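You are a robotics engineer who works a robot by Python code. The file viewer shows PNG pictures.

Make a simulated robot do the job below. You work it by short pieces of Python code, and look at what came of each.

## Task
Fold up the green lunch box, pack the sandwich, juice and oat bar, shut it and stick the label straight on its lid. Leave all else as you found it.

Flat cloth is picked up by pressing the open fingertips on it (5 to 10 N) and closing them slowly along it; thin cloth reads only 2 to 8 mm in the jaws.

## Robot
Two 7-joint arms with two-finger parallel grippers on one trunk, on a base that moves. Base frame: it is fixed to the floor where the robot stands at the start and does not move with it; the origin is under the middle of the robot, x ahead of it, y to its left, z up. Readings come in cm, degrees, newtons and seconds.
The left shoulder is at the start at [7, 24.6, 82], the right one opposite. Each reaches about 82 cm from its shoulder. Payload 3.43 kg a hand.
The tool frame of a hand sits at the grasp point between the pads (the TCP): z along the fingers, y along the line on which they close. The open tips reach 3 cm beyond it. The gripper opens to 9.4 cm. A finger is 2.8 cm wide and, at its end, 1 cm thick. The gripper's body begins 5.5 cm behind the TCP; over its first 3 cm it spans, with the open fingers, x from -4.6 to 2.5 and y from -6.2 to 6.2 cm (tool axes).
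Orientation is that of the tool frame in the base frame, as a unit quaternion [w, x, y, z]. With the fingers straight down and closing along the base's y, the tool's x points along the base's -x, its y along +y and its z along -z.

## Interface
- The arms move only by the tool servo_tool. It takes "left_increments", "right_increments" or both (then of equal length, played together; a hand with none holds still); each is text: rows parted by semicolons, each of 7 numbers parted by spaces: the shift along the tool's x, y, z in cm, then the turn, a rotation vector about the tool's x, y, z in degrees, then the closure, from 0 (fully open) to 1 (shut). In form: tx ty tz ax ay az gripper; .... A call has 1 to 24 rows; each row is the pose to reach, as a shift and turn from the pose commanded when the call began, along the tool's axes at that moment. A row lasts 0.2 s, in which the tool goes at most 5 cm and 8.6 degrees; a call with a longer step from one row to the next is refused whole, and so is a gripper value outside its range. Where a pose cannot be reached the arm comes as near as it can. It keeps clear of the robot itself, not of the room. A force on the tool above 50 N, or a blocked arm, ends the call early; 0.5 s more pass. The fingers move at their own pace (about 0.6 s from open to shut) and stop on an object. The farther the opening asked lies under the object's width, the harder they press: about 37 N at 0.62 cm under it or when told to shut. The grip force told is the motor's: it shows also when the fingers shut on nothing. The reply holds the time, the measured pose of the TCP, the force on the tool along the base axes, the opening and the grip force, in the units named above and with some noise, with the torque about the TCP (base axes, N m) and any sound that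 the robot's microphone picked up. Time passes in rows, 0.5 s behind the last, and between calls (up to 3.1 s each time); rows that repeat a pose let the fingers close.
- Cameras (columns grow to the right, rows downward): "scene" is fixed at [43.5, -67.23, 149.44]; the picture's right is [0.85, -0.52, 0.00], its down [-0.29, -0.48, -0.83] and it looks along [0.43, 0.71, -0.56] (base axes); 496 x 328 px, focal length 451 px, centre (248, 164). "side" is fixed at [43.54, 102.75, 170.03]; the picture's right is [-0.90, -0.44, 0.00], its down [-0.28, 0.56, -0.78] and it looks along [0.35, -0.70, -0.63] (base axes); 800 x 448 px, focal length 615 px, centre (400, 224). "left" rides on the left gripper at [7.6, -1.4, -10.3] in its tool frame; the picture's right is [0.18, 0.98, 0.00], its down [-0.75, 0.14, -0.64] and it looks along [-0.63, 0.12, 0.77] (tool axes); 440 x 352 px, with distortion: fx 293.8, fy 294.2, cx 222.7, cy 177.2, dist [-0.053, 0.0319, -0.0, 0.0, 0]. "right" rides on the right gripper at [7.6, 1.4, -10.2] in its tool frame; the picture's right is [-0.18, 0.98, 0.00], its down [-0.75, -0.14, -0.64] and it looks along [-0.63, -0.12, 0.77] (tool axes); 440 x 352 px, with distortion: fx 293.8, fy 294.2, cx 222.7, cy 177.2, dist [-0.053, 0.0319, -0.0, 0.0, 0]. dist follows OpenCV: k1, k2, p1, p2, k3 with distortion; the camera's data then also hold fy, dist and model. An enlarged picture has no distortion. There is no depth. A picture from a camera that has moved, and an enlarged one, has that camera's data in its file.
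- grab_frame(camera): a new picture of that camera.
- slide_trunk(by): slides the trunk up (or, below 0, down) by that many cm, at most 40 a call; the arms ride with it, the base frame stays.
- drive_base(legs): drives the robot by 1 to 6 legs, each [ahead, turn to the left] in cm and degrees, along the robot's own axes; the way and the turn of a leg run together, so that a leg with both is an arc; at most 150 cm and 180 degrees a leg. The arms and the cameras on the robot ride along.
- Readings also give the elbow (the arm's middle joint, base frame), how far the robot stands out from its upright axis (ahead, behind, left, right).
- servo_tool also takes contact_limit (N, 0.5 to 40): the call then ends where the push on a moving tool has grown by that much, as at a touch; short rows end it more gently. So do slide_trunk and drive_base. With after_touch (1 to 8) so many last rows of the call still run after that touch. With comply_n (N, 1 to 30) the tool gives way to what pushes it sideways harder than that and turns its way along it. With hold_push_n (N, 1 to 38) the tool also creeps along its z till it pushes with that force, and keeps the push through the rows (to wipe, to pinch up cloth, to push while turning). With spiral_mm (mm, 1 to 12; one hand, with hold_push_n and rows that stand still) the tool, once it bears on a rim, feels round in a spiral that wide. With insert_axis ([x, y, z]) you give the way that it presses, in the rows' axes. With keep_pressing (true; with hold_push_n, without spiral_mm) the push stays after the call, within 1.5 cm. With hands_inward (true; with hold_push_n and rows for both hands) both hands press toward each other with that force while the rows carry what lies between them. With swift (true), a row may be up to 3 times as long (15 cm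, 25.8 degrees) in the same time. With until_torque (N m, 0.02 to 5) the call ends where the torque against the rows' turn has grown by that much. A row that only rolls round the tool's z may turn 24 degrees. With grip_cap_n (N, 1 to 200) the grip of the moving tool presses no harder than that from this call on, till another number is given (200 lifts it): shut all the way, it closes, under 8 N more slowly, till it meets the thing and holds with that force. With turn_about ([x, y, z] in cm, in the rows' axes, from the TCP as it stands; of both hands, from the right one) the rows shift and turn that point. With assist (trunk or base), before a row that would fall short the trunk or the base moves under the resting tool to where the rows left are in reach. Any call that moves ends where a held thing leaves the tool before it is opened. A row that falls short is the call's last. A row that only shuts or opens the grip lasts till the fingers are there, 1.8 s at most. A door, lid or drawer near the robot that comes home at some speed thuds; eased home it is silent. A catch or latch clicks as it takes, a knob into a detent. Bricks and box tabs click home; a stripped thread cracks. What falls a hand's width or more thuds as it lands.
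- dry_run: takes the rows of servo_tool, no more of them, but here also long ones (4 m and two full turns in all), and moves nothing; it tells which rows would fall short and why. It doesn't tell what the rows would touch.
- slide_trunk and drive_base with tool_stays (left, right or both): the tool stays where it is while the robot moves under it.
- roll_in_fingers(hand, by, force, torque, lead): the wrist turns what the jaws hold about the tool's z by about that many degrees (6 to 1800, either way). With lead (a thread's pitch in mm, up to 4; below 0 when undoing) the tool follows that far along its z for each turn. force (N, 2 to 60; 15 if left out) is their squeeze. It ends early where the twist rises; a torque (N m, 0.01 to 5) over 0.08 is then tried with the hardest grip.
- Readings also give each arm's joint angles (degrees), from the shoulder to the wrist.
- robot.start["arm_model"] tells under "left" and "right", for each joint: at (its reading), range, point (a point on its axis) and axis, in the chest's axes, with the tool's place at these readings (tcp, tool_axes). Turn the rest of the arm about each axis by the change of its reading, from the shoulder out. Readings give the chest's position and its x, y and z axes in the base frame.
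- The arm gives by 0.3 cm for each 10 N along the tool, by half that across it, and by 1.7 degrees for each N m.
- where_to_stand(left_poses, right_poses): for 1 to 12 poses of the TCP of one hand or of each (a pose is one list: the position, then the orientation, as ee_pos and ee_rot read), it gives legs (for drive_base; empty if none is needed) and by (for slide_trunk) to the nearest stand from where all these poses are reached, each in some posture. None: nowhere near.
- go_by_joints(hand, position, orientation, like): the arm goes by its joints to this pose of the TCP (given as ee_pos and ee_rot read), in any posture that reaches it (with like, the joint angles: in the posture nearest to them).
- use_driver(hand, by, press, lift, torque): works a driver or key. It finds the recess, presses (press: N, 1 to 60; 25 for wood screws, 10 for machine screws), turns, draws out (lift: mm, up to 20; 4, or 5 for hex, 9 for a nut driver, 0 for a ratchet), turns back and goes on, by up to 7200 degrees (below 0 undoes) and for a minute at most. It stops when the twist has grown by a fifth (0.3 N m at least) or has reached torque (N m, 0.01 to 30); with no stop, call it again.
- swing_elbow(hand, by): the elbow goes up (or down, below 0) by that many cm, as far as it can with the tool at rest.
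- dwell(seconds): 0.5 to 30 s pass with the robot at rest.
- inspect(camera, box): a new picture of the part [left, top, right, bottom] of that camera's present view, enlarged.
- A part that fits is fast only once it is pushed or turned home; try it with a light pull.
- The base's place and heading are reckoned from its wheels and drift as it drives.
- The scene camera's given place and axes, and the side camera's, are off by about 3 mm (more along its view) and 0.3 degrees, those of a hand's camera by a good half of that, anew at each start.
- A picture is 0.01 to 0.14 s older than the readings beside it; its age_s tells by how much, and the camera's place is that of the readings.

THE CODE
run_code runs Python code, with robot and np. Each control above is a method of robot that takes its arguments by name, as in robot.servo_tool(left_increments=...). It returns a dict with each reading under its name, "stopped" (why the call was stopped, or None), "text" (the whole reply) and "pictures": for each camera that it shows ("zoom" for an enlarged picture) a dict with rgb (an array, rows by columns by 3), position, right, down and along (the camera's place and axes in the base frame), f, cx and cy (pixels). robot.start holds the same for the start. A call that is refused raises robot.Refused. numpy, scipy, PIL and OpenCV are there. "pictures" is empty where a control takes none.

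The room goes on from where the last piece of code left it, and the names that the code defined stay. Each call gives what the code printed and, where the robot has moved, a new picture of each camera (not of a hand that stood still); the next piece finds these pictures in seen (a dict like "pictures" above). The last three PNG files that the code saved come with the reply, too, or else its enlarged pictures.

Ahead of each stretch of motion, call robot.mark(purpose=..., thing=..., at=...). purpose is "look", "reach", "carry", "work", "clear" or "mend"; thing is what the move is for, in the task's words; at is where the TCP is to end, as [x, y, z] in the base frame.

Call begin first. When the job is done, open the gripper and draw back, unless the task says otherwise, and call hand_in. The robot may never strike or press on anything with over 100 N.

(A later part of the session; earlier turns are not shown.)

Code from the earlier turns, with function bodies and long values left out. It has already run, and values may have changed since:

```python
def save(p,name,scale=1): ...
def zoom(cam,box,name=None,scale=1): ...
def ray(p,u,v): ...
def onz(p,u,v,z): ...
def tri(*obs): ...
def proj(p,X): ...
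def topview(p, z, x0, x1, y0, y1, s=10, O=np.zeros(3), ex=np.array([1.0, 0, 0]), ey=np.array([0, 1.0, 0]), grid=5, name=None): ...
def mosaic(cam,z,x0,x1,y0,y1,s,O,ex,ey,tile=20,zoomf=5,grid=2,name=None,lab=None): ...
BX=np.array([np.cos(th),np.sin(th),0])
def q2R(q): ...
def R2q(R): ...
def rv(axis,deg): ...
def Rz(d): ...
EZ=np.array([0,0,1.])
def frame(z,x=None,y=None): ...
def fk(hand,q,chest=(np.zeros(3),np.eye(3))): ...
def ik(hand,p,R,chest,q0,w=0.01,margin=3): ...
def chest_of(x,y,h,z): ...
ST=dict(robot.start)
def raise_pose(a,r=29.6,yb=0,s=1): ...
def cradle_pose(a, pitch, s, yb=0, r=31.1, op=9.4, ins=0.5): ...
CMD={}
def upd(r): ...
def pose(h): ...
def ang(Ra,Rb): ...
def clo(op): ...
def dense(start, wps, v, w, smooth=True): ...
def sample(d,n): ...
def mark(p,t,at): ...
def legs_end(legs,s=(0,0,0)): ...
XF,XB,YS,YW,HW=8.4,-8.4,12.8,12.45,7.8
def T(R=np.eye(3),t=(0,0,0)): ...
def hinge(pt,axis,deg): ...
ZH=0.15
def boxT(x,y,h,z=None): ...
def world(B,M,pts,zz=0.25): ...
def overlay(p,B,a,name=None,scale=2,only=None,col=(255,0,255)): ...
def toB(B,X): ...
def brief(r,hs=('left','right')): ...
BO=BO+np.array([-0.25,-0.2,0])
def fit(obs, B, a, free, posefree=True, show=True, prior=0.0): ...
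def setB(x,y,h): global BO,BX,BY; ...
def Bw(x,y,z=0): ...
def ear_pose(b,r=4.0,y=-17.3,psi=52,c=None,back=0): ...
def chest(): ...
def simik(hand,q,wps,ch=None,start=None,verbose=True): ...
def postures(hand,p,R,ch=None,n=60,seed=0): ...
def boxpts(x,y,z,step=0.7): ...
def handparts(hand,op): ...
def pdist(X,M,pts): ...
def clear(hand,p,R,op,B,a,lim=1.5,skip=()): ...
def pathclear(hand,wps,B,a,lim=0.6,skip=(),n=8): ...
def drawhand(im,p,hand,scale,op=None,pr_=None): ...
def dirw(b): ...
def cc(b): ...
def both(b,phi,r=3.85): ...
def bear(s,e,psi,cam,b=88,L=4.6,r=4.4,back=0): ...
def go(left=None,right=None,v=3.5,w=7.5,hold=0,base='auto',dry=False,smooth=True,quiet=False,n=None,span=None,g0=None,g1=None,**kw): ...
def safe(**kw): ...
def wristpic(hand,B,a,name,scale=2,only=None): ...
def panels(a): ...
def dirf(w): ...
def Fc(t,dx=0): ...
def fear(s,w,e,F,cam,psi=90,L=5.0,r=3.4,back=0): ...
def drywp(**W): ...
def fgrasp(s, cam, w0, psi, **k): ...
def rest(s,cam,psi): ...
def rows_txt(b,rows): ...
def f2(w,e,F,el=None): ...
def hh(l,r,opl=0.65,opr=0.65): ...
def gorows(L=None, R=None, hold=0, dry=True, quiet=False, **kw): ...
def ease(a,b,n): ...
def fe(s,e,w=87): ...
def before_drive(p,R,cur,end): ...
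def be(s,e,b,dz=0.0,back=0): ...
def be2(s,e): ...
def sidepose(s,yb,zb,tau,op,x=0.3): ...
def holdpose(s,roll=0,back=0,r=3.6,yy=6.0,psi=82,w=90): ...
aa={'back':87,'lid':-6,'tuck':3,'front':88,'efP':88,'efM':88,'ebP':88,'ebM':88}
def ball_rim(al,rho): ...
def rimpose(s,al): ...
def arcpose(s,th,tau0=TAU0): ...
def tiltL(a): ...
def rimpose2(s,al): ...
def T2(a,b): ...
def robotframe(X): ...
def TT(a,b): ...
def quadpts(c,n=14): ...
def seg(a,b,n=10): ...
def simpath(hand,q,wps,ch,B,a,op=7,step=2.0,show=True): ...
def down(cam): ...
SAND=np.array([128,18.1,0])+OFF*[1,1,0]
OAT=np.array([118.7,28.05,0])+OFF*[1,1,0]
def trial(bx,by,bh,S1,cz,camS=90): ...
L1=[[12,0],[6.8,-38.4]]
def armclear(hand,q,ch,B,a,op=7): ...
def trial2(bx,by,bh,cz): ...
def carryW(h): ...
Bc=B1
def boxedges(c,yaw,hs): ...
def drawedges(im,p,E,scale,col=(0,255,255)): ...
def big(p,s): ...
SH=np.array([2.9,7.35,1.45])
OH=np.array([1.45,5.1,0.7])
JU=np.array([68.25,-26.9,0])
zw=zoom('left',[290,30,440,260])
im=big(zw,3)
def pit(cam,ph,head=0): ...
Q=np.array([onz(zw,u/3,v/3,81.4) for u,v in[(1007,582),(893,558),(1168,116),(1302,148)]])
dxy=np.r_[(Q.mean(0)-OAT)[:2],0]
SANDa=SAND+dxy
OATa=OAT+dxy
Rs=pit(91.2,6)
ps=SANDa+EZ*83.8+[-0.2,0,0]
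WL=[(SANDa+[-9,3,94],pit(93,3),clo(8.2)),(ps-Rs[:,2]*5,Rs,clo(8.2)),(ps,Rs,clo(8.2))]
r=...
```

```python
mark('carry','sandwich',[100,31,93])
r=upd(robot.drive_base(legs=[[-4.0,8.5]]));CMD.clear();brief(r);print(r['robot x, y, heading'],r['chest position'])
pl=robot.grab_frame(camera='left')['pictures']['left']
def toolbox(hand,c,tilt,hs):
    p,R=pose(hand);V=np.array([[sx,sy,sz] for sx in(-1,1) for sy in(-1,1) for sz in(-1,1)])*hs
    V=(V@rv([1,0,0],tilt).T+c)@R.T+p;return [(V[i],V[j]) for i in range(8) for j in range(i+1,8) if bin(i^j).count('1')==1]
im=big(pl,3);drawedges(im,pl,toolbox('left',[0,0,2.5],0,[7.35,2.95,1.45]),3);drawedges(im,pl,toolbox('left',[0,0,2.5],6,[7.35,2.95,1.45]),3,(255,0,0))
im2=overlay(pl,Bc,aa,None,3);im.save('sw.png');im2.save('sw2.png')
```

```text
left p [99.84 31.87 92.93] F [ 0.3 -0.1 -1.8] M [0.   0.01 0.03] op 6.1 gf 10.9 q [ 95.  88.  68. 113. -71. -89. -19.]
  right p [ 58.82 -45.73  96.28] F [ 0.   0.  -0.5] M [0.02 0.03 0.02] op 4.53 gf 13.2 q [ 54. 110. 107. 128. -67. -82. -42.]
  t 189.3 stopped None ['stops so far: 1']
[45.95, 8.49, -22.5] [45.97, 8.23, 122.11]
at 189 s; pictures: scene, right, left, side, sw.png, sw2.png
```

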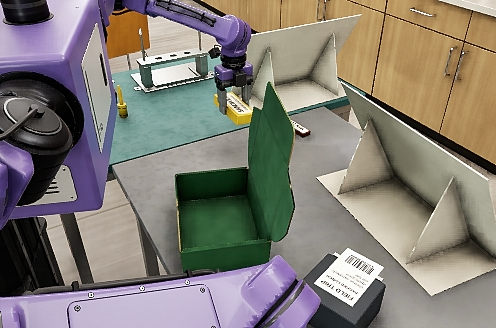

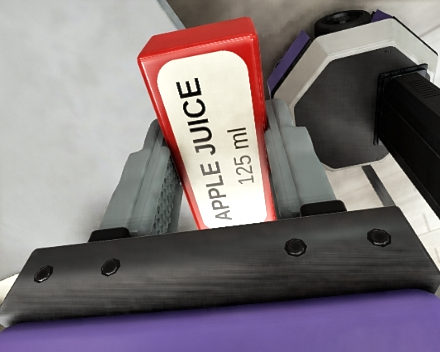

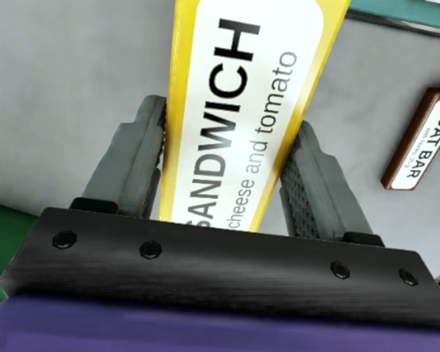

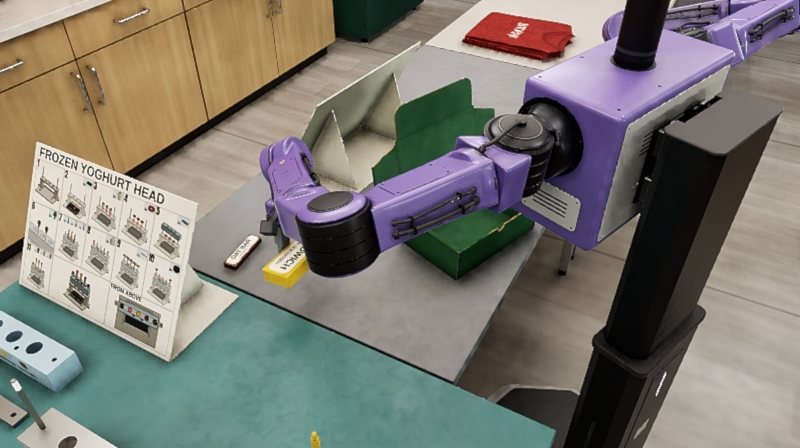

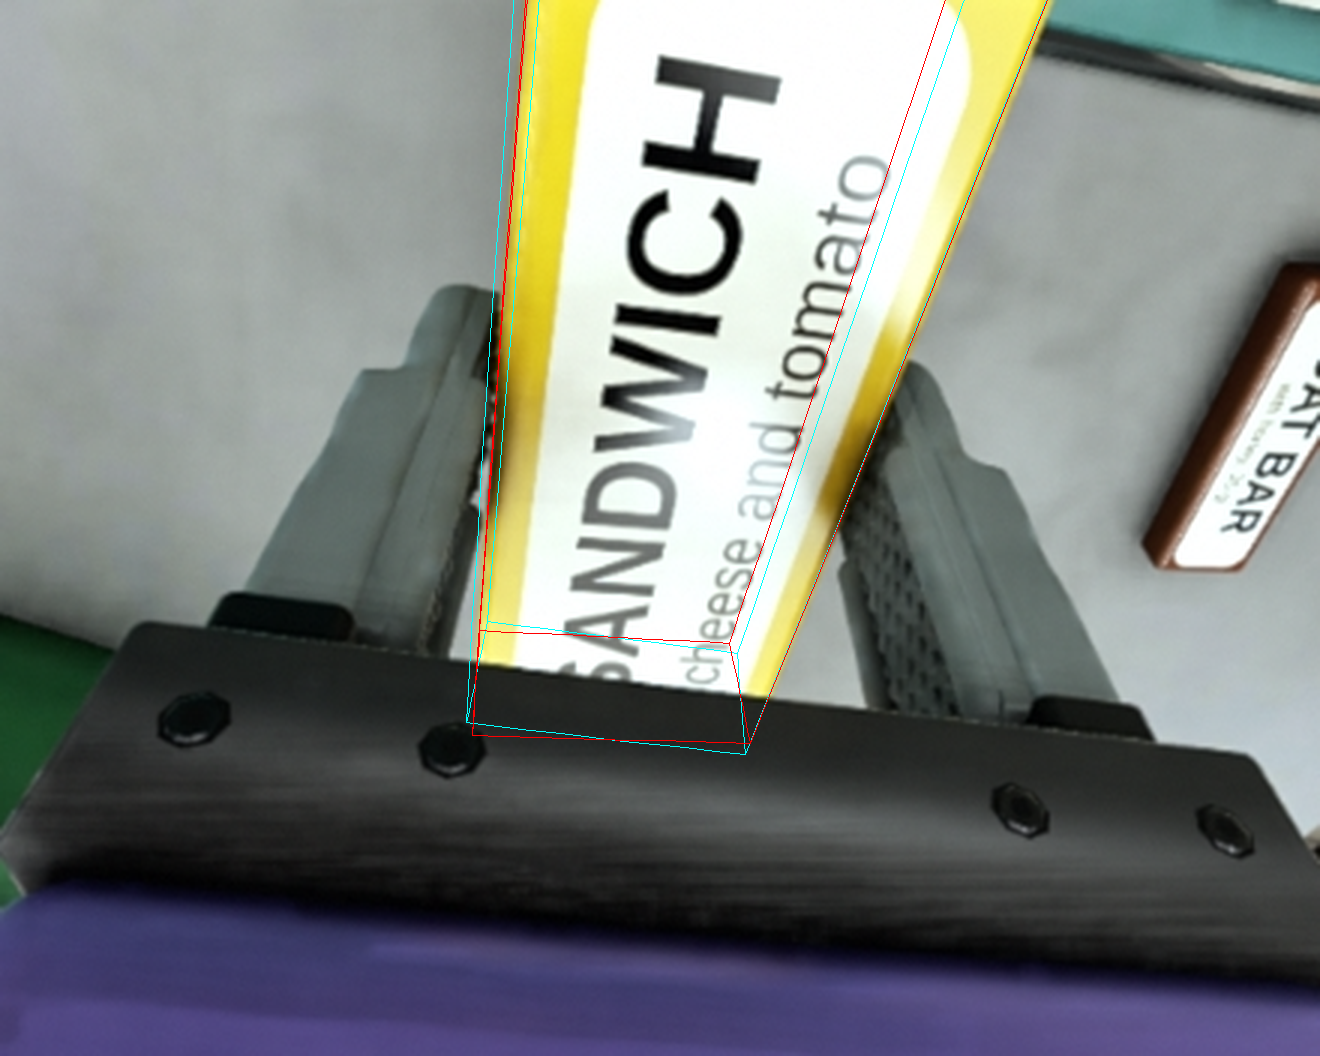

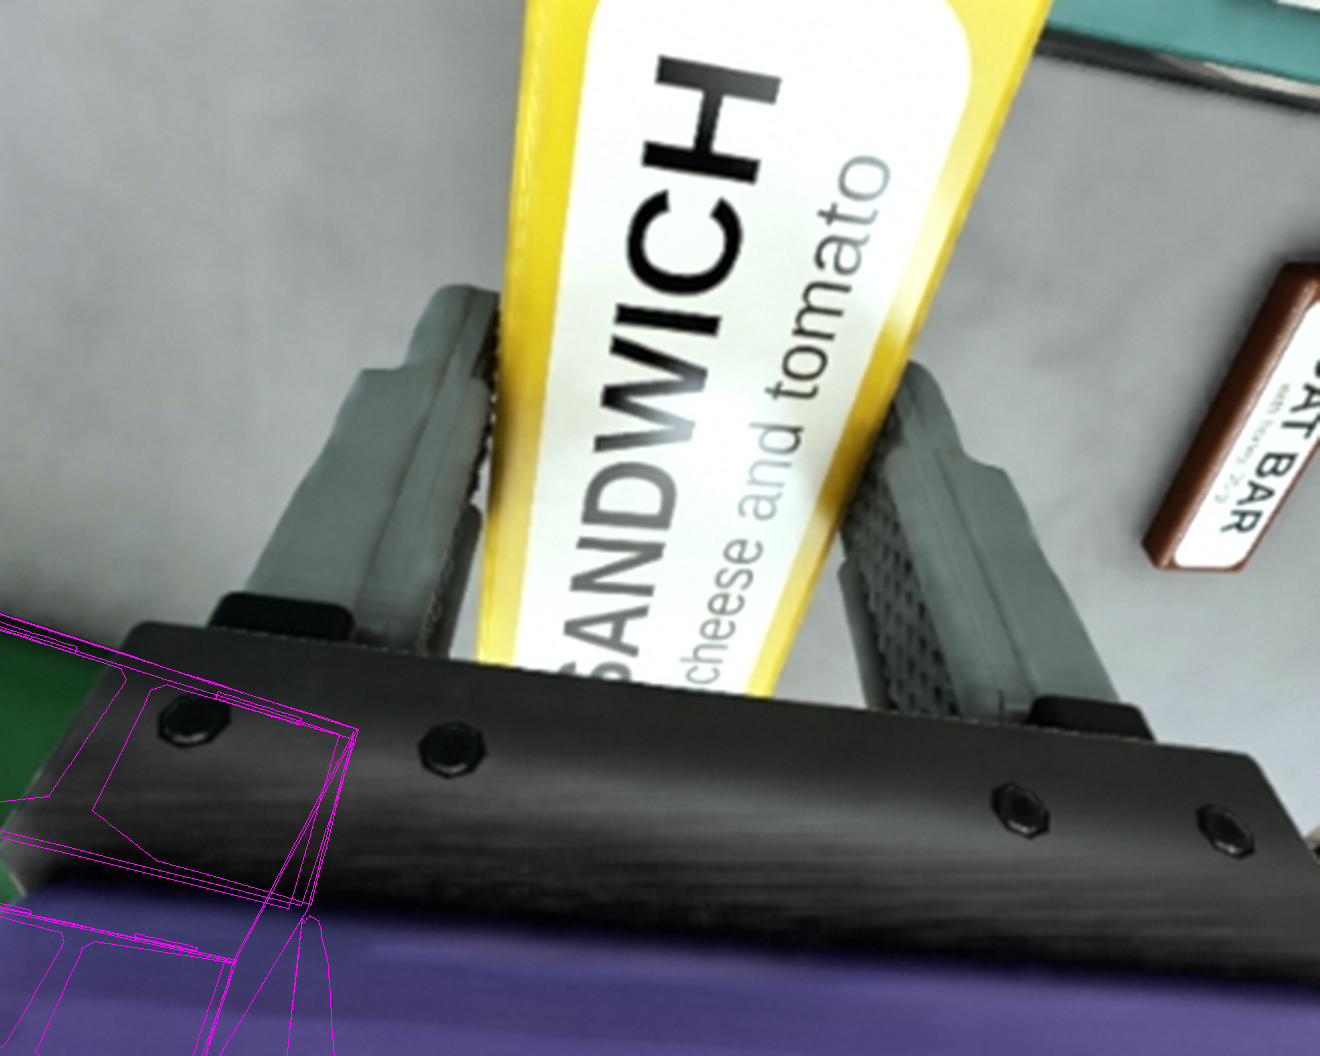

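```python
bh=-22;D0=down(90+bh);D6=pit(90+bh,6,bh)
WL=[(Bw(-3.5,-27,13.4),D0,1.0),(Bw(-1.5,-14,13.4),D0,1.0),(Bw(-2.2,-4,13.4),pit(90+bh,3,bh),1.0),(Bw(-3.0,0,12.6),D6,1.0)]
simpath('left',ST['left_joint angles'],WL,chest(),Bc,aa,op=6.1)
mark('carry','sandwich',Bw(-3.25,0,4.3))
r=safe(left=WL,v=3.5)
pl=wristpic('left',Bc,aa,'wl.png',3)
```

```text
q [ 91.  28.  71. 123. -81. -89.  35.] elb [ 91.  29. 121.] err 0.0 margin (7, 4) {'hand-back': (2.5, array([80., -2., 93.])), 'hand-lid': (1.7, array([80., -2., 93.])), 'hand-duM': (2.6, array([86., 17., 93.])), 'hand-sM': (2.4, array([83., 10., 93.])), 'hand-iM': (2.4, array([83., 10., 93.]))}
dry 13 every row is in reach
  left p [79.51 -1.62 92.8 ] F [ 0.9 -0.5 -1.3] M [ 0.    0.01 -0.01] op 6.0 gf 11.2 q [ 92.  28.  70. 124. -80. -89.  35.]
  right p [ 58.67 -45.58  96.43] F [ 0.   0.4 -2.7] M [-0.02 -0.03  0.02] op 4.53 gf 13.3 q [ 54. 110. 108. 128. -66. -83. -42.]
  t 192.4 stopped None ['stops so far: 1']
  err left [-0.27  0.    0.2 ] 0.4 rows 13
at 192 s; pictures: scene, left, side, wl.png
```

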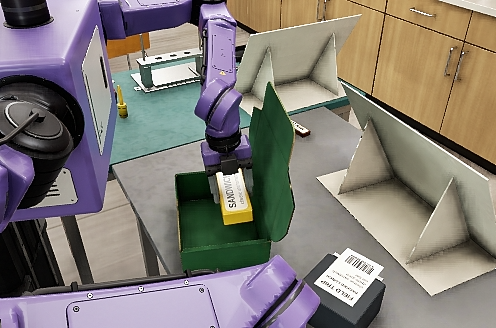

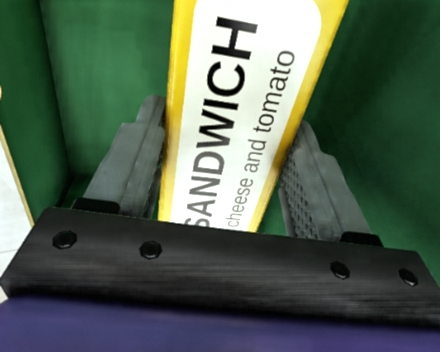

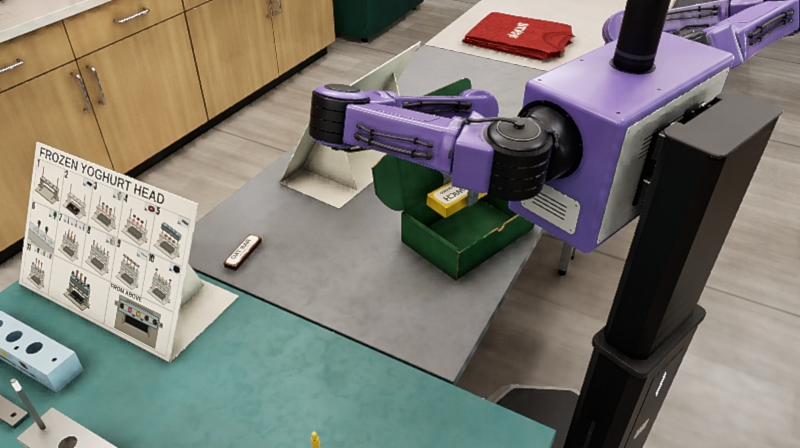

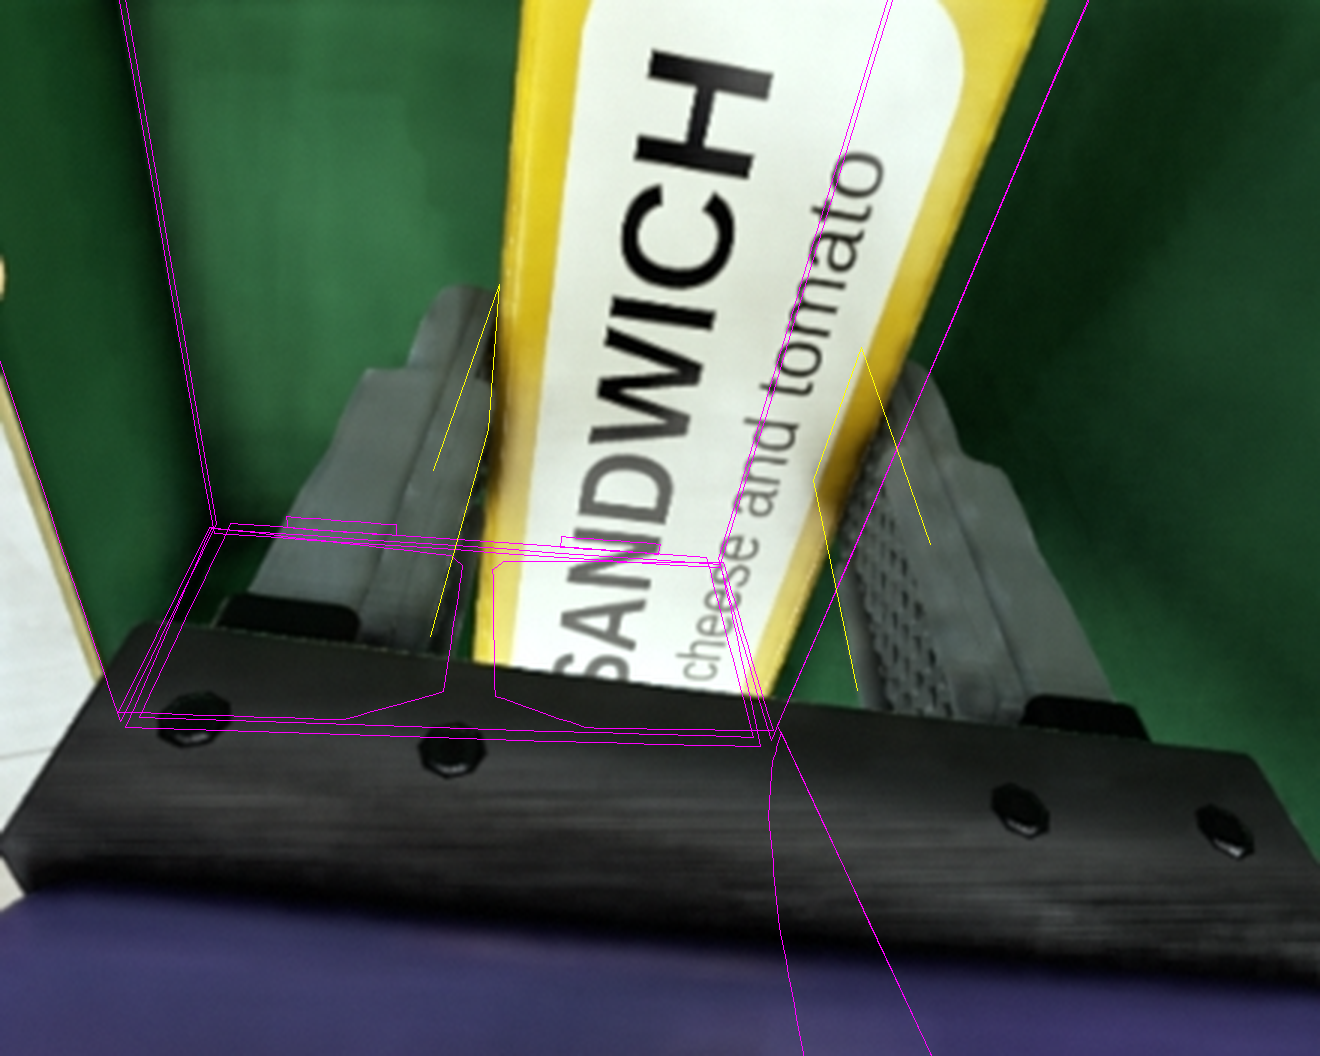

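```python
setB(77-0.18,-0.5+0.07,158);Bc=boxT(BO[0],BO[1],158)
D4=pit(90+bh,4,bh)
r=safe(left=[(Bw(-3.2,0,9),D4,1.0),(Bw(-3.3,0,5.3),D4,1.0)],v=2.5)
if not r['stopped']:
    r=go(left=[(Bw(-3.3,0,4.0),D4,1.0)],v=0.5,base='cmd',contact_limit=3)
    p,R=pose('left');print(toB(Bc,p))
    if toB(Bc,p)[2]<4.8:
        mark('clear','sandwich',Bw(-2,0,13))
        p1=p+BX*0.25
        r=gorows([(p+BX*0.12,R,clo(6.5)),(p1,R,clo(6.9)),(p1,R,clo(6.9))],None)
        WL=[(Bw(-2.8,0,8),D4,clo(6.9)),(Bw(-2.2,-3,12.4),pit(90+bh,2,bh),clo(6.9)),(Bw(-1.5,-14,12.8),D0,clo(6)),(Bw(-4,-25,12.8),down(75),clo(5.5)),(OATa+[-8,0,92],down(90),clo(5.5)),(OATa+EZ*88,down(94.6),clo(5.5))]
        DR=down(270+bh)
        WR=[(np.array([68,-32,95.]),down(262),1.0),(Bw(1.5,16,13.6),DR,1.0),(Bw(3.2,8,13.2),DR,1.0),(Bw(3.9,5.0,12.4),DR,1.0)]
        simpath('left',ST['left_joint angles'],WL,chest(),Bc,aa,op=6.5);simpath('right',ST['right_joint angles'],WR,chest(),Bc,aa,op=4.5)
```

```text
dry 4 every row is in reach
  left p [79.76 -1.5  85.34] F [ 0.  -0.6 -1.6] M [ 0.01 -0.03  0.  ] op 6.0 gf 11.1 q [ 83.  26.  66. 116. -89. -83.  31.]
  right p [ 58.67 -45.61  96.42] F [ 0.8 -0.5 -1.1] M [0.   0.   0.02] op 4.53 gf 13.2 q [ 54. 110. 108. 128. -66. -83. -43.]
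  t 194.5 stopped None ['stops so far: 1']
  err left [-0.12  0.17  0.04] 0.4 rows 4
  left p [79.68 -1.7  84.45] F [-0.7  0.2 -1. ] M [ 0.03 -0.01 -0.01] op 6.0 gf 11.3 q [ 82.  25.  65. 115. -91. -82.  31.]
  right p [ 58.68 -45.61  96.42] F [-0.1  0.3 -1.4] M [ 0.01 -0.02 -0.03] op 4.53 gf 13.5 q [ 54. 110. 108. 128. -66. -83. -43.]
  t 196.1 stopped stopped in row 4 (left hand): the force on the tool changed by as much as was asked; the commanded pose now lies on the row's line, as far along as the tool got ['stops so far: 1']
  err left [-0.2  -0.03  0.45] 0.3 rows 4
[-3.13  0.11  4.45]
  left p [79.48 -1.51 84.25] F [-0.2 -0.2  0.1] M [ 0.01  0.01 -0.01] op 6.89 gf 0.0 q [ 82.  25.  65. 116. -91. -82.  31.]
  right p [ 58.67 -45.61  96.43] F [-0.9 -0.2 -0.9] M [ 0.01  0.01 -0.01] op 4.53 gf 12.9 q [ 54. 110. 108. 128. -66. -83. -43.]
  t 196.9 stopped None ['stops so far: 1']
  err left [ 0.03  0.1  -0.2 ] 0.0 rows 3
   q [ 84.  47.  70.  51. -54. -82. -37.] elb [ 89.  38. 118.] err 0.0 margin (7, 4) {'hand-back': (0.7, array([79., -1., 85.])), 'hand-lid': (0.7, array([79., -1., 85.])), 'hand-duM': (2.2, array([87., 19., 93.])), 'hand-sM': (2.0, array([82.,  9., 93.])), 'hand-iM': (1.8, array([82.,  9., 93.]))}
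   q [  60.   26.   93.  128.  -76. -121.   50.] elb [ 61. -35. 108.] err 0.0 margin (5, 4) {'hand-front': (2.0, array([71., -4., 92.])), 'hand-sP': (2.5, array([ 70., -12.,  93.])), 'hand-iP': (2.5, array([71., -8., 93.]))}
at 197 s; pictures: scene, left, side
```

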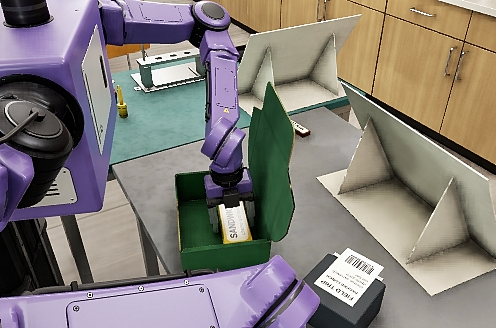

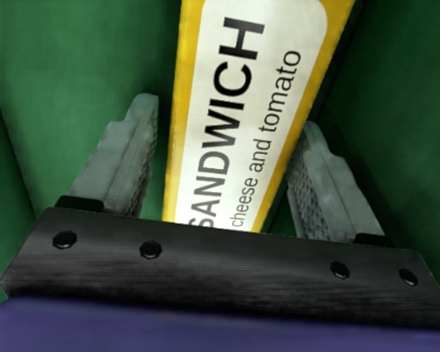

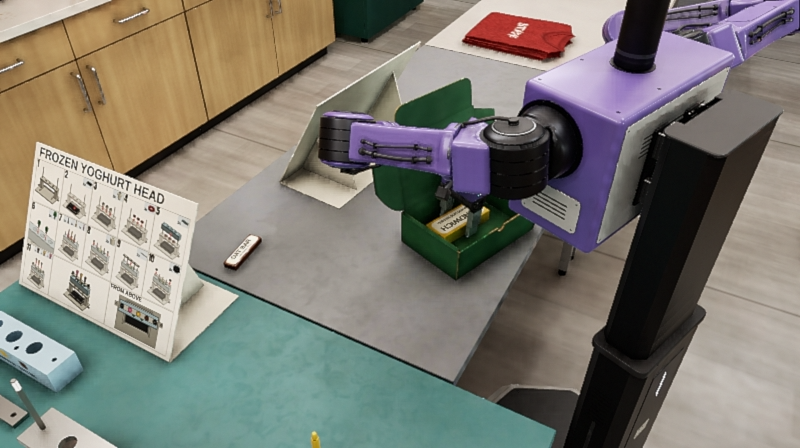

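```python
mark('carry','juice',Bw(4,5,4))
r=safe(left=WL,right=WR,v=4,base='cmd',span={'right':(0.25,1)})
pr=robot.grab_frame(camera='right')['pictures']['right'];pl=robot.grab_frame(camera='left')['pictures']['left']
im=overlay(pr,Bc,aa,None,3);drawedges(im,pr,boxedges(Bw(-3.3,0,0.3+1.45),bh,[2.97,7.35,1.45]),3);drawedges(im,pr,toolbox('right',[0,0,2.25],0,[5.1,2.25,1.36]),3,(255,255,0));im.save('wr.png')
im=big(pl,3);drawedges(im,pl,boxedges(OATa+EZ*80.7,4.6,OH),3);drawhand(im,pl,'left',3);im.save('wl.png')
```

```text
dry 19 every row is in reach
  left p [118.66  27.63  87.67] F [ 0.3  0.4 -1.3] M [-0.01 -0.01 -0.03] op 5.46 gf 0.1 q [ 83.  47.  71.  51. -54. -81. -38.]
  right p [71.32 -3.52 92.44] F [-1.  -0.1 -0.4] M [0.   0.   0.02] op 4.53 gf 13.4 q [  60.   26.   92.  128.  -77. -120.   50.]
  t 201.6 stopped None ['stops so far: 1']
  err left [ 0.04  0.2  -0.33] 0.3 rows 19
  err right [-0.01  0.08  0.04] 0.3 rows 19
at 202 s; pictures: scene, right, left, side, wr.png, wl.png
```

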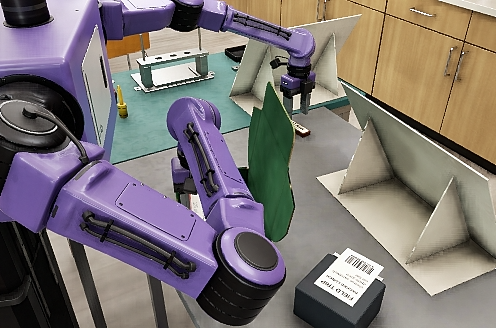

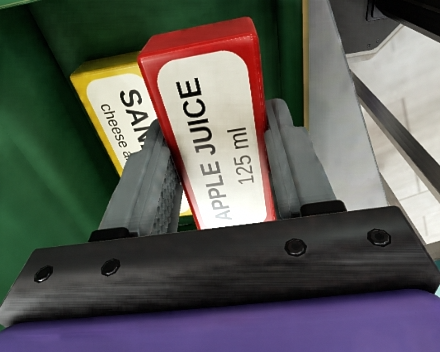

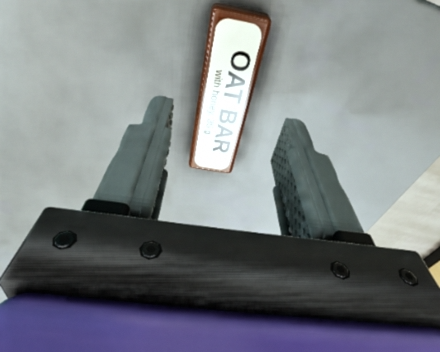

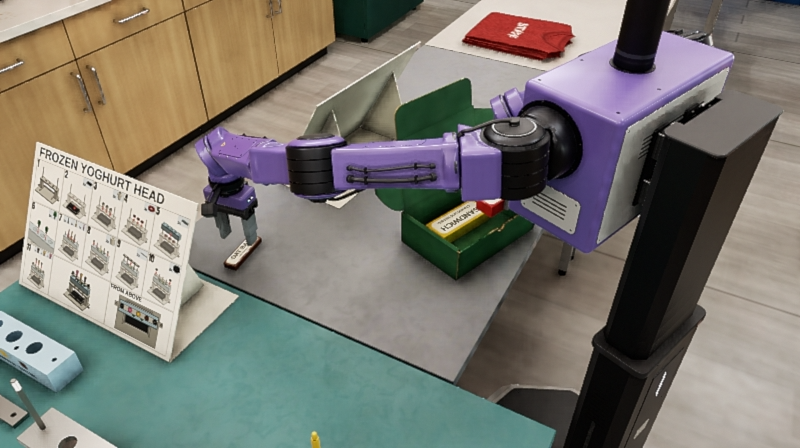

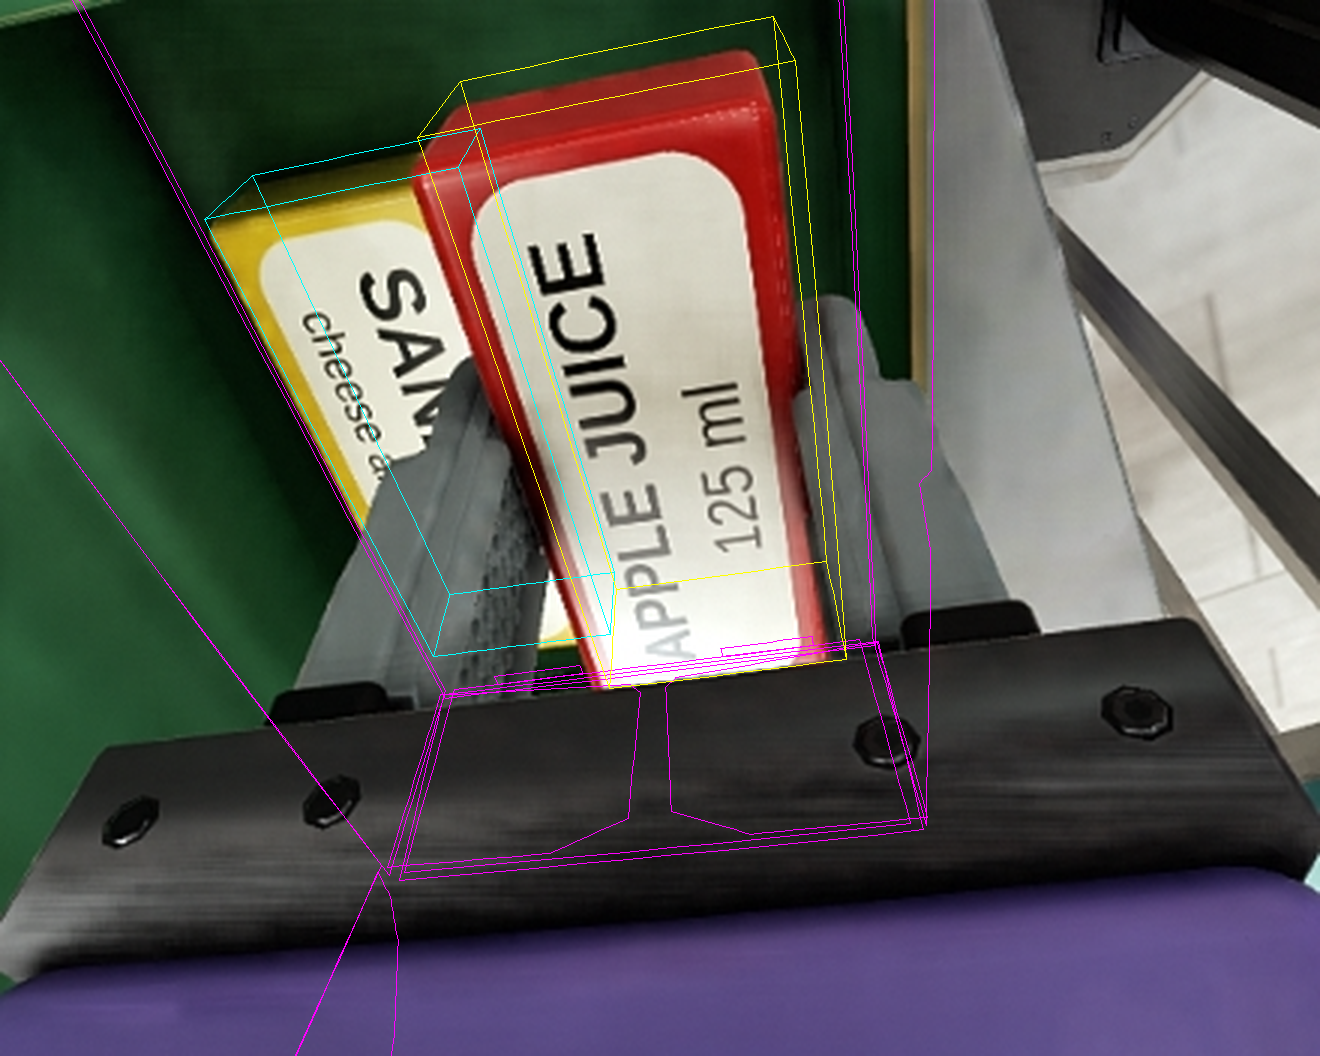

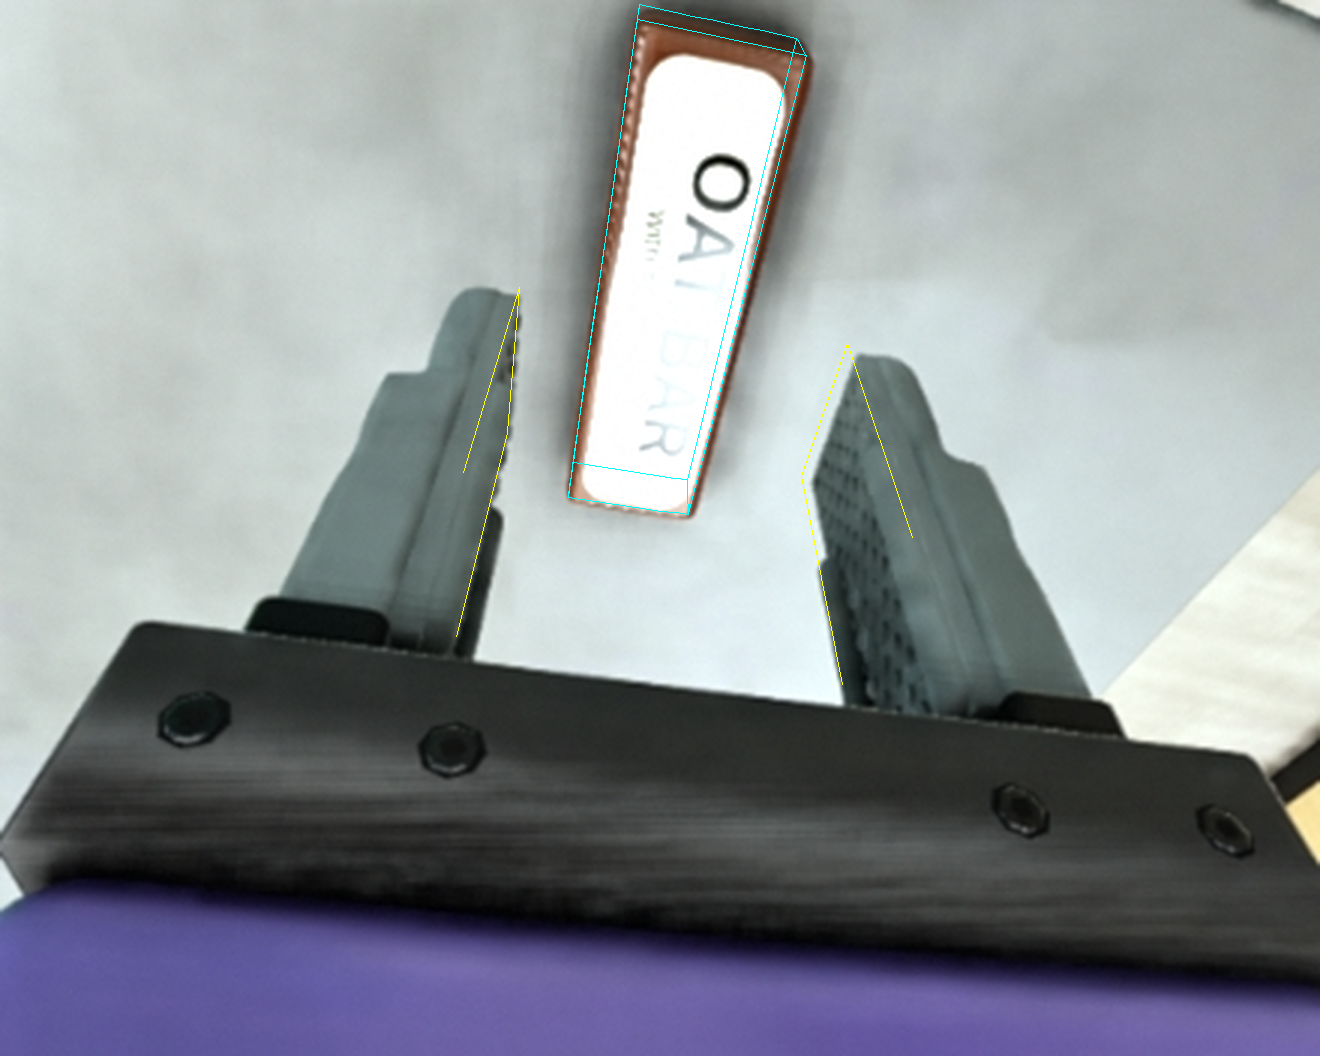

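```python
po=OATa+EZ*83.4+[0.05,-0.05,0];Ro=down(94.6)
mark('carry','juice',Bw(3.85,5.5,3.9))
r=safe(left=[(po,Ro,clo(5.0))],right=[(Bw(3.8,5.5,9),DR,1.0),(Bw(3.85,5.5,6.8),DR,1.0)],v=2.5,base='cmd')
if not r['stopped']:
    r=go(right=[(Bw(3.85,5.5,3.6),DR,1.0)],v=0.5,base='cmd',contact_limit=3.5)
    p,R=pose('right');print(toB(Bc,p),pose('left')[0])
    if toB(Bc,p)[2]<4.3:
        mark('reach','oat bar',po)
        p1=p-BX*0.05
        r=gorows([(po,Ro,1.0)]*2,[(p1,R,clo(5.15))]*2)
```

```text
dry 4 every row is in reach
  left p [118.72  27.61  83.1 ] F [0.4 0.3 0.4] M [-0.01 -0.03  0.  ] op 5.02 gf 0.0 q [ 77.  42.  71.  41. -53. -77. -44.]
  right p [71.24 -4.04 86.81] F [ 0.  -0.8 -1.2] M [ 0.05  0.02 -0.01] op 4.53 gf 13.3 q [  52.   28.   91.  124.  -89. -115.   42.]
  t 203.2 stopped None ['stops so far: 1']
  err left [ 0.05  0.23 -0.3 ] 0.6 rows 4
  err right [0.05 0.05 0.01] 0.3 rows 4
  left p [118.74  27.61  83.07] F [ 0.8  0.4 -0.1] M [-0.03 -0.03  0.01] op 5.02 gf 0.0 q [ 77.  41.  71.  41. -53. -77. -44.]
  right p [71.25 -4.1  83.92] F [ 0.6 -0.9 -1.4] M [0.01 0.   0.03] op 4.53 gf 13.1 q [  49.   28.   90.  121.  -95. -111.   38.]
  t 205.6 stopped stopped in row 8 (right hand): the force on the tool changed by as much as was asked; the commanded pose now lies on the row's line, as far along as the tool got ['stops so far: 1']
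  err right [ 0.06 -0.01  0.32] 0.3 rows 8
[3.79 5.49 3.92] [118.74  27.61  83.07]
  left p [118.7   27.61  83.12] F [-0.8  0.5  0.5] M [-0.03 -0.01 -0.01] op 3.15 gf 11.4 q [ 77.  42.  71.  41. -53. -77. -44.]
  right p [71.28 -4.09 83.92] F [0.3 0.4 0.2] M [ 0.    0.02 -0.01] op 5.18 gf 0.1 q [  49.   28.   90.  121.  -95. -111.   38.]
  t 208.0 stopped None ['stops so far: 1']
  err left [ 0.03  0.23 -0.28] 0.6 rows 2
  err right [-0.02  0.03  0.  ] 0.1 rows 2
at 208 s; pictures: scene, right, left, side
```

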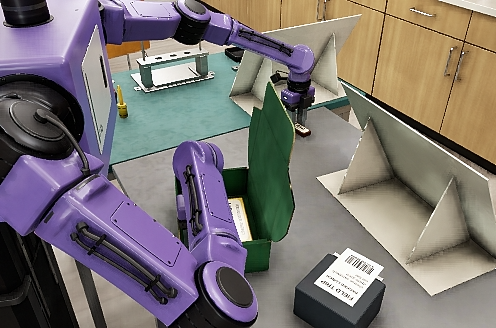

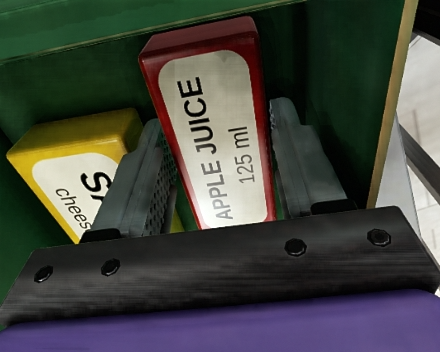

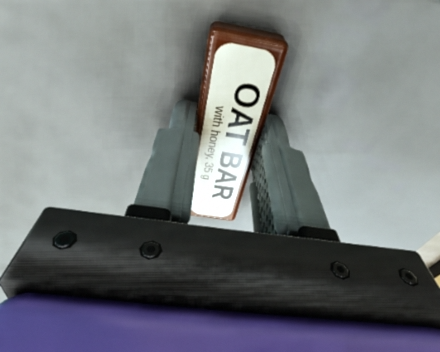

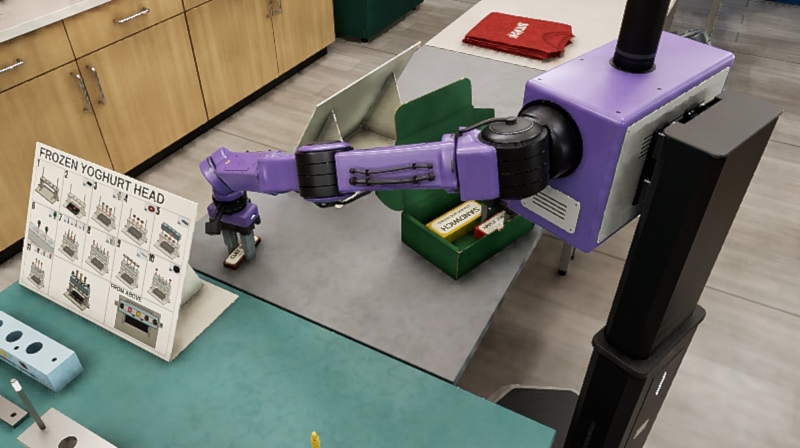

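```python
P=panels(aa)
for k in('lid','tuck','duP','duM','back','front'):
    M,pts=P[k];print(k,np.round(M,2).tolist(),np.round(pts,2).tolist())
print(np.round(world(np.eye(4),*P['duP']),2))
print(np.round(world(np.eye(4),*P['lid']),2))
print(np.round(world(np.eye(4),*P['tuck']),2))
print(np.round(world(np.eye(4),*panels(dict(aa,duP=90))['duP']),2))
```

```text
lid [[0.19, 0.0, 0.98, -5.87], [0.0, 1.0, 0.0, 0.0], [-0.98, 0.0, 0.19, -7.99], [0.0, 0.0, 0.0, 1.0]] [[-16.15, -11.75], [-32.5, -11.75], [-32.5, 11.75], [-16.15, 11.75]]
tuck [[0.14, 0.0, 0.99, -7.55], [0.0, 1.0, 0.0, 0.0], [-0.99, 0.0, 0.14, -8.27], [0.0, 0.0, 0.0, 1.0]] [[-32.5, -11.2], [-37.6, -11.2], [-39.1, -10.6], [-39.65, -9.2], [-39.65, 9.2], [-39.1, 10.6], [-37.6, 11.2], [-32.5, 11.2]]
duP [[0.19, 0.0, 0.98, -5.87], [0.0, 1.0, 0.0, 0.0], [-0.98, 0.0, 0.19, -7.99], [0.0, 0.0, 0.0, 1.0]] [[-16.4, 11.75], [-16.6, 13.0], [-17.4, 14.5], [-19.6, 16.5], [-23.3, 18.55], [-29.4, 18.55], [-31.8, 11.75]]
duM [[0.19, 0.0, 0.98, -5.87], [0.0, 1.0, 0.0, 0.0], [-0.98, 0.0, 0.19, -7.99], [0.0, 0.0, 0.0, 1.0]] [[-16.4, -11.75], [-16.6, -13.0], [-17.4, -14.5], [-19.6, -16.5], [-23.3, -18.55], [-29.4, -18.55], [-31.8, -11.75]]
back [[0.05, 0.0, 1.0, -8.11], [0.0, 1.0, 0.0, 0.0], [-1.0, 0.0, 0.05, -8.25], [0.0, 0.0, 0.0, 1.0]] [[-8.4, -12.45], [-16.15, -12.45], [-16.15, 12.45], [-8.4, 12.45]]
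front [[0.03, 0.0, -1.0, 8.26], [0.0, 1.0, 0.0, 0.0], [1.0, 0.0, 0.03, -8.25], [0.0, 0.0, 0.0, 1.0]] [[8.4, -12.45], [16.2, -12.45], [16.2, -1.1], [15.2, 0.0], [16.2, 1.1], [16.2, 12.45], [8.4, 12.45]]
[[ -8.76  11.75   8.15]
 [ -8.79  13.     8.35]
 [ -8.95  14.5    9.14]
 [ -9.37  16.5   11.3 ]
 [-10.07  18.55  14.93]
 [-11.24  18.55  20.92]
 [-11.69  11.75  23.27]]
[[ -8.71 -11.75   7.91]
 [-11.83 -11.75  23.96]
 [-11.83  11.75  23.96]
 [ -8.71  11.75   7.91]]
[[-11.83 -11.2   23.95]
 [-12.54 -11.2   29.  ]
 [-12.74 -10.6   30.49]
 [-12.82  -9.2   31.03]
 [-12.82   9.2   31.03]
 [-12.74  10.6   30.49]
 [-12.54  11.2   29.  ]
 [-11.83  11.2   23.95]]
[[ -8.85  11.65   8.13]
 [ -7.66  11.65   8.57]
 [ -6.34  11.65   9.64]
 [ -4.8   11.65  12.18]
 [ -3.49  11.65  16.21]
 [ -4.66  11.65  22.19]
 [-11.79  11.65  23.25]]
at 208 s; pictures: none, as the robot has not moved
```

```python
pl=robot.grab_frame(camera='left')['pictures']['left'];p,R=pose('left')
for u,v in[(46,207),(417,251),(0,279),(10,296)]:
    o,d=ray(pl,u,v);o=R.T@(o-p);d=R.T@d;print((o+d*(2.5-o[0])/d[0]).round(2))
print(ZH,YS,YW)
def dustpose(sg,ang_,psi=50,cam=1,back=0,a=None,B=None,dt=5.3,ut=11.6):
    a=dict(a or aa);k='duP' if sg>0 else 'duM';a[k]=ang_;M=(Bc if B is None else B)@panels(a)[k][0]
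    dh=M[:3,:3]@[0,sg,0];uh=M[:3,:3]@[-1,0,0];c,s=np.cos(np.radians(psi)),np.sin(np.radians(psi))
    z=-(c*dh+s*uh);x=cam*(s*dh-c*uh);tip=(M@[-16.15-ut,sg*(11.75+dt),0.15,1])[:3]
    return tip-z*(3+back),frame(z,x=x)
def tuckpose(f,psi=0,y=3,cam=1,back=0,a=None,B=None,st=4.95):
    a=dict(a or aa);a['tuck']=f;M=(Bc if B is None else B)@panels(a)['tuck'][0]
    th=M[:3,:3]@[-1,0,0];yh=M[:3,:3]@[0,1,0];c,s=np.cos(np.radians(psi)),np.sin(np.radians(psi))
    z=-(c*th+s*yh);x=cam*(c*yh-s*th);tip=(M@[-32.5-st,y,0.15,1])[:3]
    return tip-z*(3+back),frame(z,x=x)
cur2=np.array([45.97,8.3,-22.5])
for back in(6,10):
    S3=legs_end([[-back,0]],cur2);ch=chest_of(*S3,122.2);print('S3',S3)
    for h,sg,q0 in(('left',-1,[80,60,72,100,-80,-85,10]),('right',1,[55,60,100,110,-85,-90,0])):
        q,e=ik(h,*dustpose(sg,0,back=5),ch,q0);print(h,q.round(),round(e,2))
        for th in(50,95,142):
            q=simpath(h,q,[dustpose(sg,t) for t in np.linspace(th-47,th,4)],ch,None,aa) if False else simik(h,q,[dustpose(sg,t) for t in np.linspace(max(th-47,0),th,4)],ch,verbose=False)
            pts=fk(h,q,ch);print('   ',th,q.round(),pts[2][3].round(),'err',np.linalg.norm(pts[0]-dustpose(sg,th)[0]).round(2),{k:round(float(v),1) for k,v in armclear(h,q,ch,Bc,dict(aa,**{'duP' if sg>0 else 'duM':th}),op=0.4).items() if v<3.5})
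for l,r_ in[(142,50),(142,60),(142,70),(142,80),(120,80),(100,100),(110,110),(92,92),(95,110)]:
    print(l,r_,hh(dustpose(-1,l),dustpose(1,r_)))
```

```text
[ 2.5  -4.36 -5.86]
[ 2.5   4.56 -5.83]
[ 2.5  -4.37 -7.58]
[ 2.5  -4.06 -7.85]
0.15 12.8 12.45
S3 [ 40.43  10.6  -22.5 ]
left [ 82.  67.  96.  92. -24. -96. -35.] 0.03
    50 [ 83.  80.  90. 133. -80. -63.  33.] [ 74.  54. 121.] err 0.0 {'hand-duM': 0.0}
    95 [  90.   55.   84.  138.  -90. -105.  123.] [ 82.  44. 122.] err 0.0 {'hand-duM': 0.0}
    142 [ 112.   16.   63.  108.  -53. -116.  172.] [ 83.  26. 132.] err 0.0 {'hand-lid': 1.9, 'hand-tuck': 0.3, 'hand-duM': 0.0}
right [  63.   56.  120.   95.  -35. -100.  -21.] 0.02
    50 [ 61.  64. 113. 132. -88. -76.  50.] [ 41. -43. 116.] err 0.0 {'hand-duP': 0.0}
    95 [  76.   37.   97.  130.  -86. -123.  134.] [ 54. -38. 117.] err 0.0 {'hand-duP': 0.0}
    142 [ 112.    1.   64.   96.  -48. -115.  172.] [ 64. -24. 132.] err 0.0 {'hand-lid': 1.9, 'hand-tuck': 0.3, 'hand-duP': 0.0}
S3 [ 36.73  12.13 -22.5 ]
left [  81.   59.   99.   81.  -23. -101.  -35.] 0.03
    50 [ 82.  74.  92. 124. -77. -64.  30.] [ 73.  53. 121.] err 0.0 {'hand-duM': 0.0}
    95 [  90.   52.   85.  130.  -91. -101.  117.] [ 79.  44. 122.] err 0.0 {'hand-duM': 0.0}
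    142 [ 103.   18.   70.  100.  -56. -125.  172.] [ 81.  27. 128.] err 0.0 {'hand-lid': 1.9, 'hand-tuck': 0.2, 'hand-duM': 0.0}
right [  66.   48.  120.   84.  -35. -105.  -22.] 0.03
    50 [ 63.  59. 113. 123. -86. -77.  45.] [ 39. -41. 115.] err 0.0 {'hand-duP': 0.0}
    95 [  76.   36.   98.  123.  -89. -118.  126.] [ 51. -36. 117.] err 0.0 {'hand-duP': 0.0}
    142 [ 101.    4.   72.   87.  -52. -127.  172.] [ 61. -24. 127.] err 0.0 {'hand-lid': 1.9, 'hand-tuck': 0.3, 'hand-duP': 0.0}
142 50 5.1
142 60 3.4
142 70 1.6
142 80 0.2
120 80 6.7
100 100 6.2
110 110 0.2
92 92 10.1
95 110 4.7
at 208 s; pictures: none, as the robot has not moved
```

```python
for back in(10,14):
  S3=legs_end([[-back,0]],cur2);ch=chest_of(*S3,122.2);print('S3',S3)
  for psi in(30,40,50,60):
    for h,sg,q0 in(('left',-1,[80,60,72,100,-80,-85,10]),('right',1,[55,60,100,110,-85,-90,0])):
        q,e=ik(h,*dustpose(sg,0,psi,back=5),ch,q0);o=[q.round()]
        for th in(47,95,120,142):
            q=simik(h,q,[dustpose(sg,t,psi) for t in np.linspace(max(th-(47 if th<100 else 23),0),th,4)],ch,verbose=False)
            if th>100: o.append(q.round())
        print(psi,h,*o,np.linalg.norm(fk(h,q,ch)[0]-dustpose(sg,th,psi)[0]).round(2))
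```

```text
S3 [ 36.73  12.13 -22.5 ]
30 left [ 67.  62. 106.  76.  -9. -97. -50.] [  75.   30.   89.  122.  -80. -160.  172.] [ 121.   -4.   47.  100.  -55. -110.  172.] 0.0
30 right [ 50.  51. 132.  82. -27. -97. -37.] [  26.   -1.  126.  111. -141. -163.  133.] [  24.  -23.  137.   86. -164. -164.  138.] 0.61
40 left [ 74.  61. 102.  79. -16. -98. -43.] [  87.   32.   83.  120.  -79. -137.  165.] [ 111.   10.   59.  100.  -57. -120.  172.] 0.0
40 right [  58.   50.  126.   83.  -31. -100.  -29.] [  78.   17.   91.  110.  -72. -153.  172.] [ 110.   -5.   60.   87.  -51. -120.  172.] 0.0
50 left [  81.   59.   99.   81.  -23. -101.  -35.] [  98.   33.   77.  117.  -74. -119.  153.] [ 103.   18.   70.  100.  -56. -125.  172.] 0.0
50 right [  66.   48.  120.   84.  -35. -105.  -22.] [  88.   20.   87.  107.  -70. -133.  161.] [ 101.    4.   72.   87.  -52. -127.  172.] 0.0
60 left [  86.   55.   95.   82.  -28. -105.  -27.] [ 105.   34.   73.  113.  -66. -107.  142.] [ 108.   21.   67.   98.  -53. -112.  161.] 0.0
60 right [  73.   45.  115.   83.  -37. -111.  -14.] [  95.   21.   83.  103.  -64. -118.  150.] [  99.    9.   76.   87.  -51. -123.  168.] 0.0
S3 [ 33.04  13.66 -22.5 ]
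30 left [  67.   53.  111.   62.  -10. -104.  -47.] [  61.   28.  104.  115.  -96. -158.  161.] [ 106.    5.   58.   92.  -62. -128.  172.] 0.01
30 right [  55.   43.  132.   69.  -27. -103.  -36.] [  34.    1.  126.  104. -138. -156.  131.] [  34.  -20.  137.   77. -155. -164.  143.] 0.15
40 left [  74.   52.  106.   65.  -17. -105.  -41.] [  85.   31.   86.  113.  -84. -132.  155.] [  98.   13.   71.   92.  -62. -135.  172.] 0.0
40 right [  62.   42.  126.   70.  -32. -106.  -30.] [  70.   16.  100.  102.  -82. -153.  163.] [  96.   -1.   72.   78.  -59. -136.  172.] 0.0
50 left [  80.   50.  102.   67.  -22. -107.  -35.] [  97.   31.   78.  109.  -76. -116.  145.] [ 101.   16.   71.   91.  -59. -124.  165.] 0.0
50 right [  69.   40.  121.   70.  -35. -110.  -23.] [  86.   18.   89.   99.  -75. -130.  152.] [  92.    4.   81.   78.  -58. -137.  171.] 0.0
60 left [  85.   47.   97.   69.  -27. -110.  -29.] [ 104.   31.   72.  104.  -67. -105.  135.] [ 106.   18.   67.   89.  -54. -111.  154.] 0.0
60 right [  75.   37.  115.   70.  -38. -115.  -17.] [  93.   19.   84.   95.  -67. -117.  142.] [  97.    6.   78.   77.  -54. -123.  161.] 0.0
at 208 s; pictures: none, as the robot has not moved
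```

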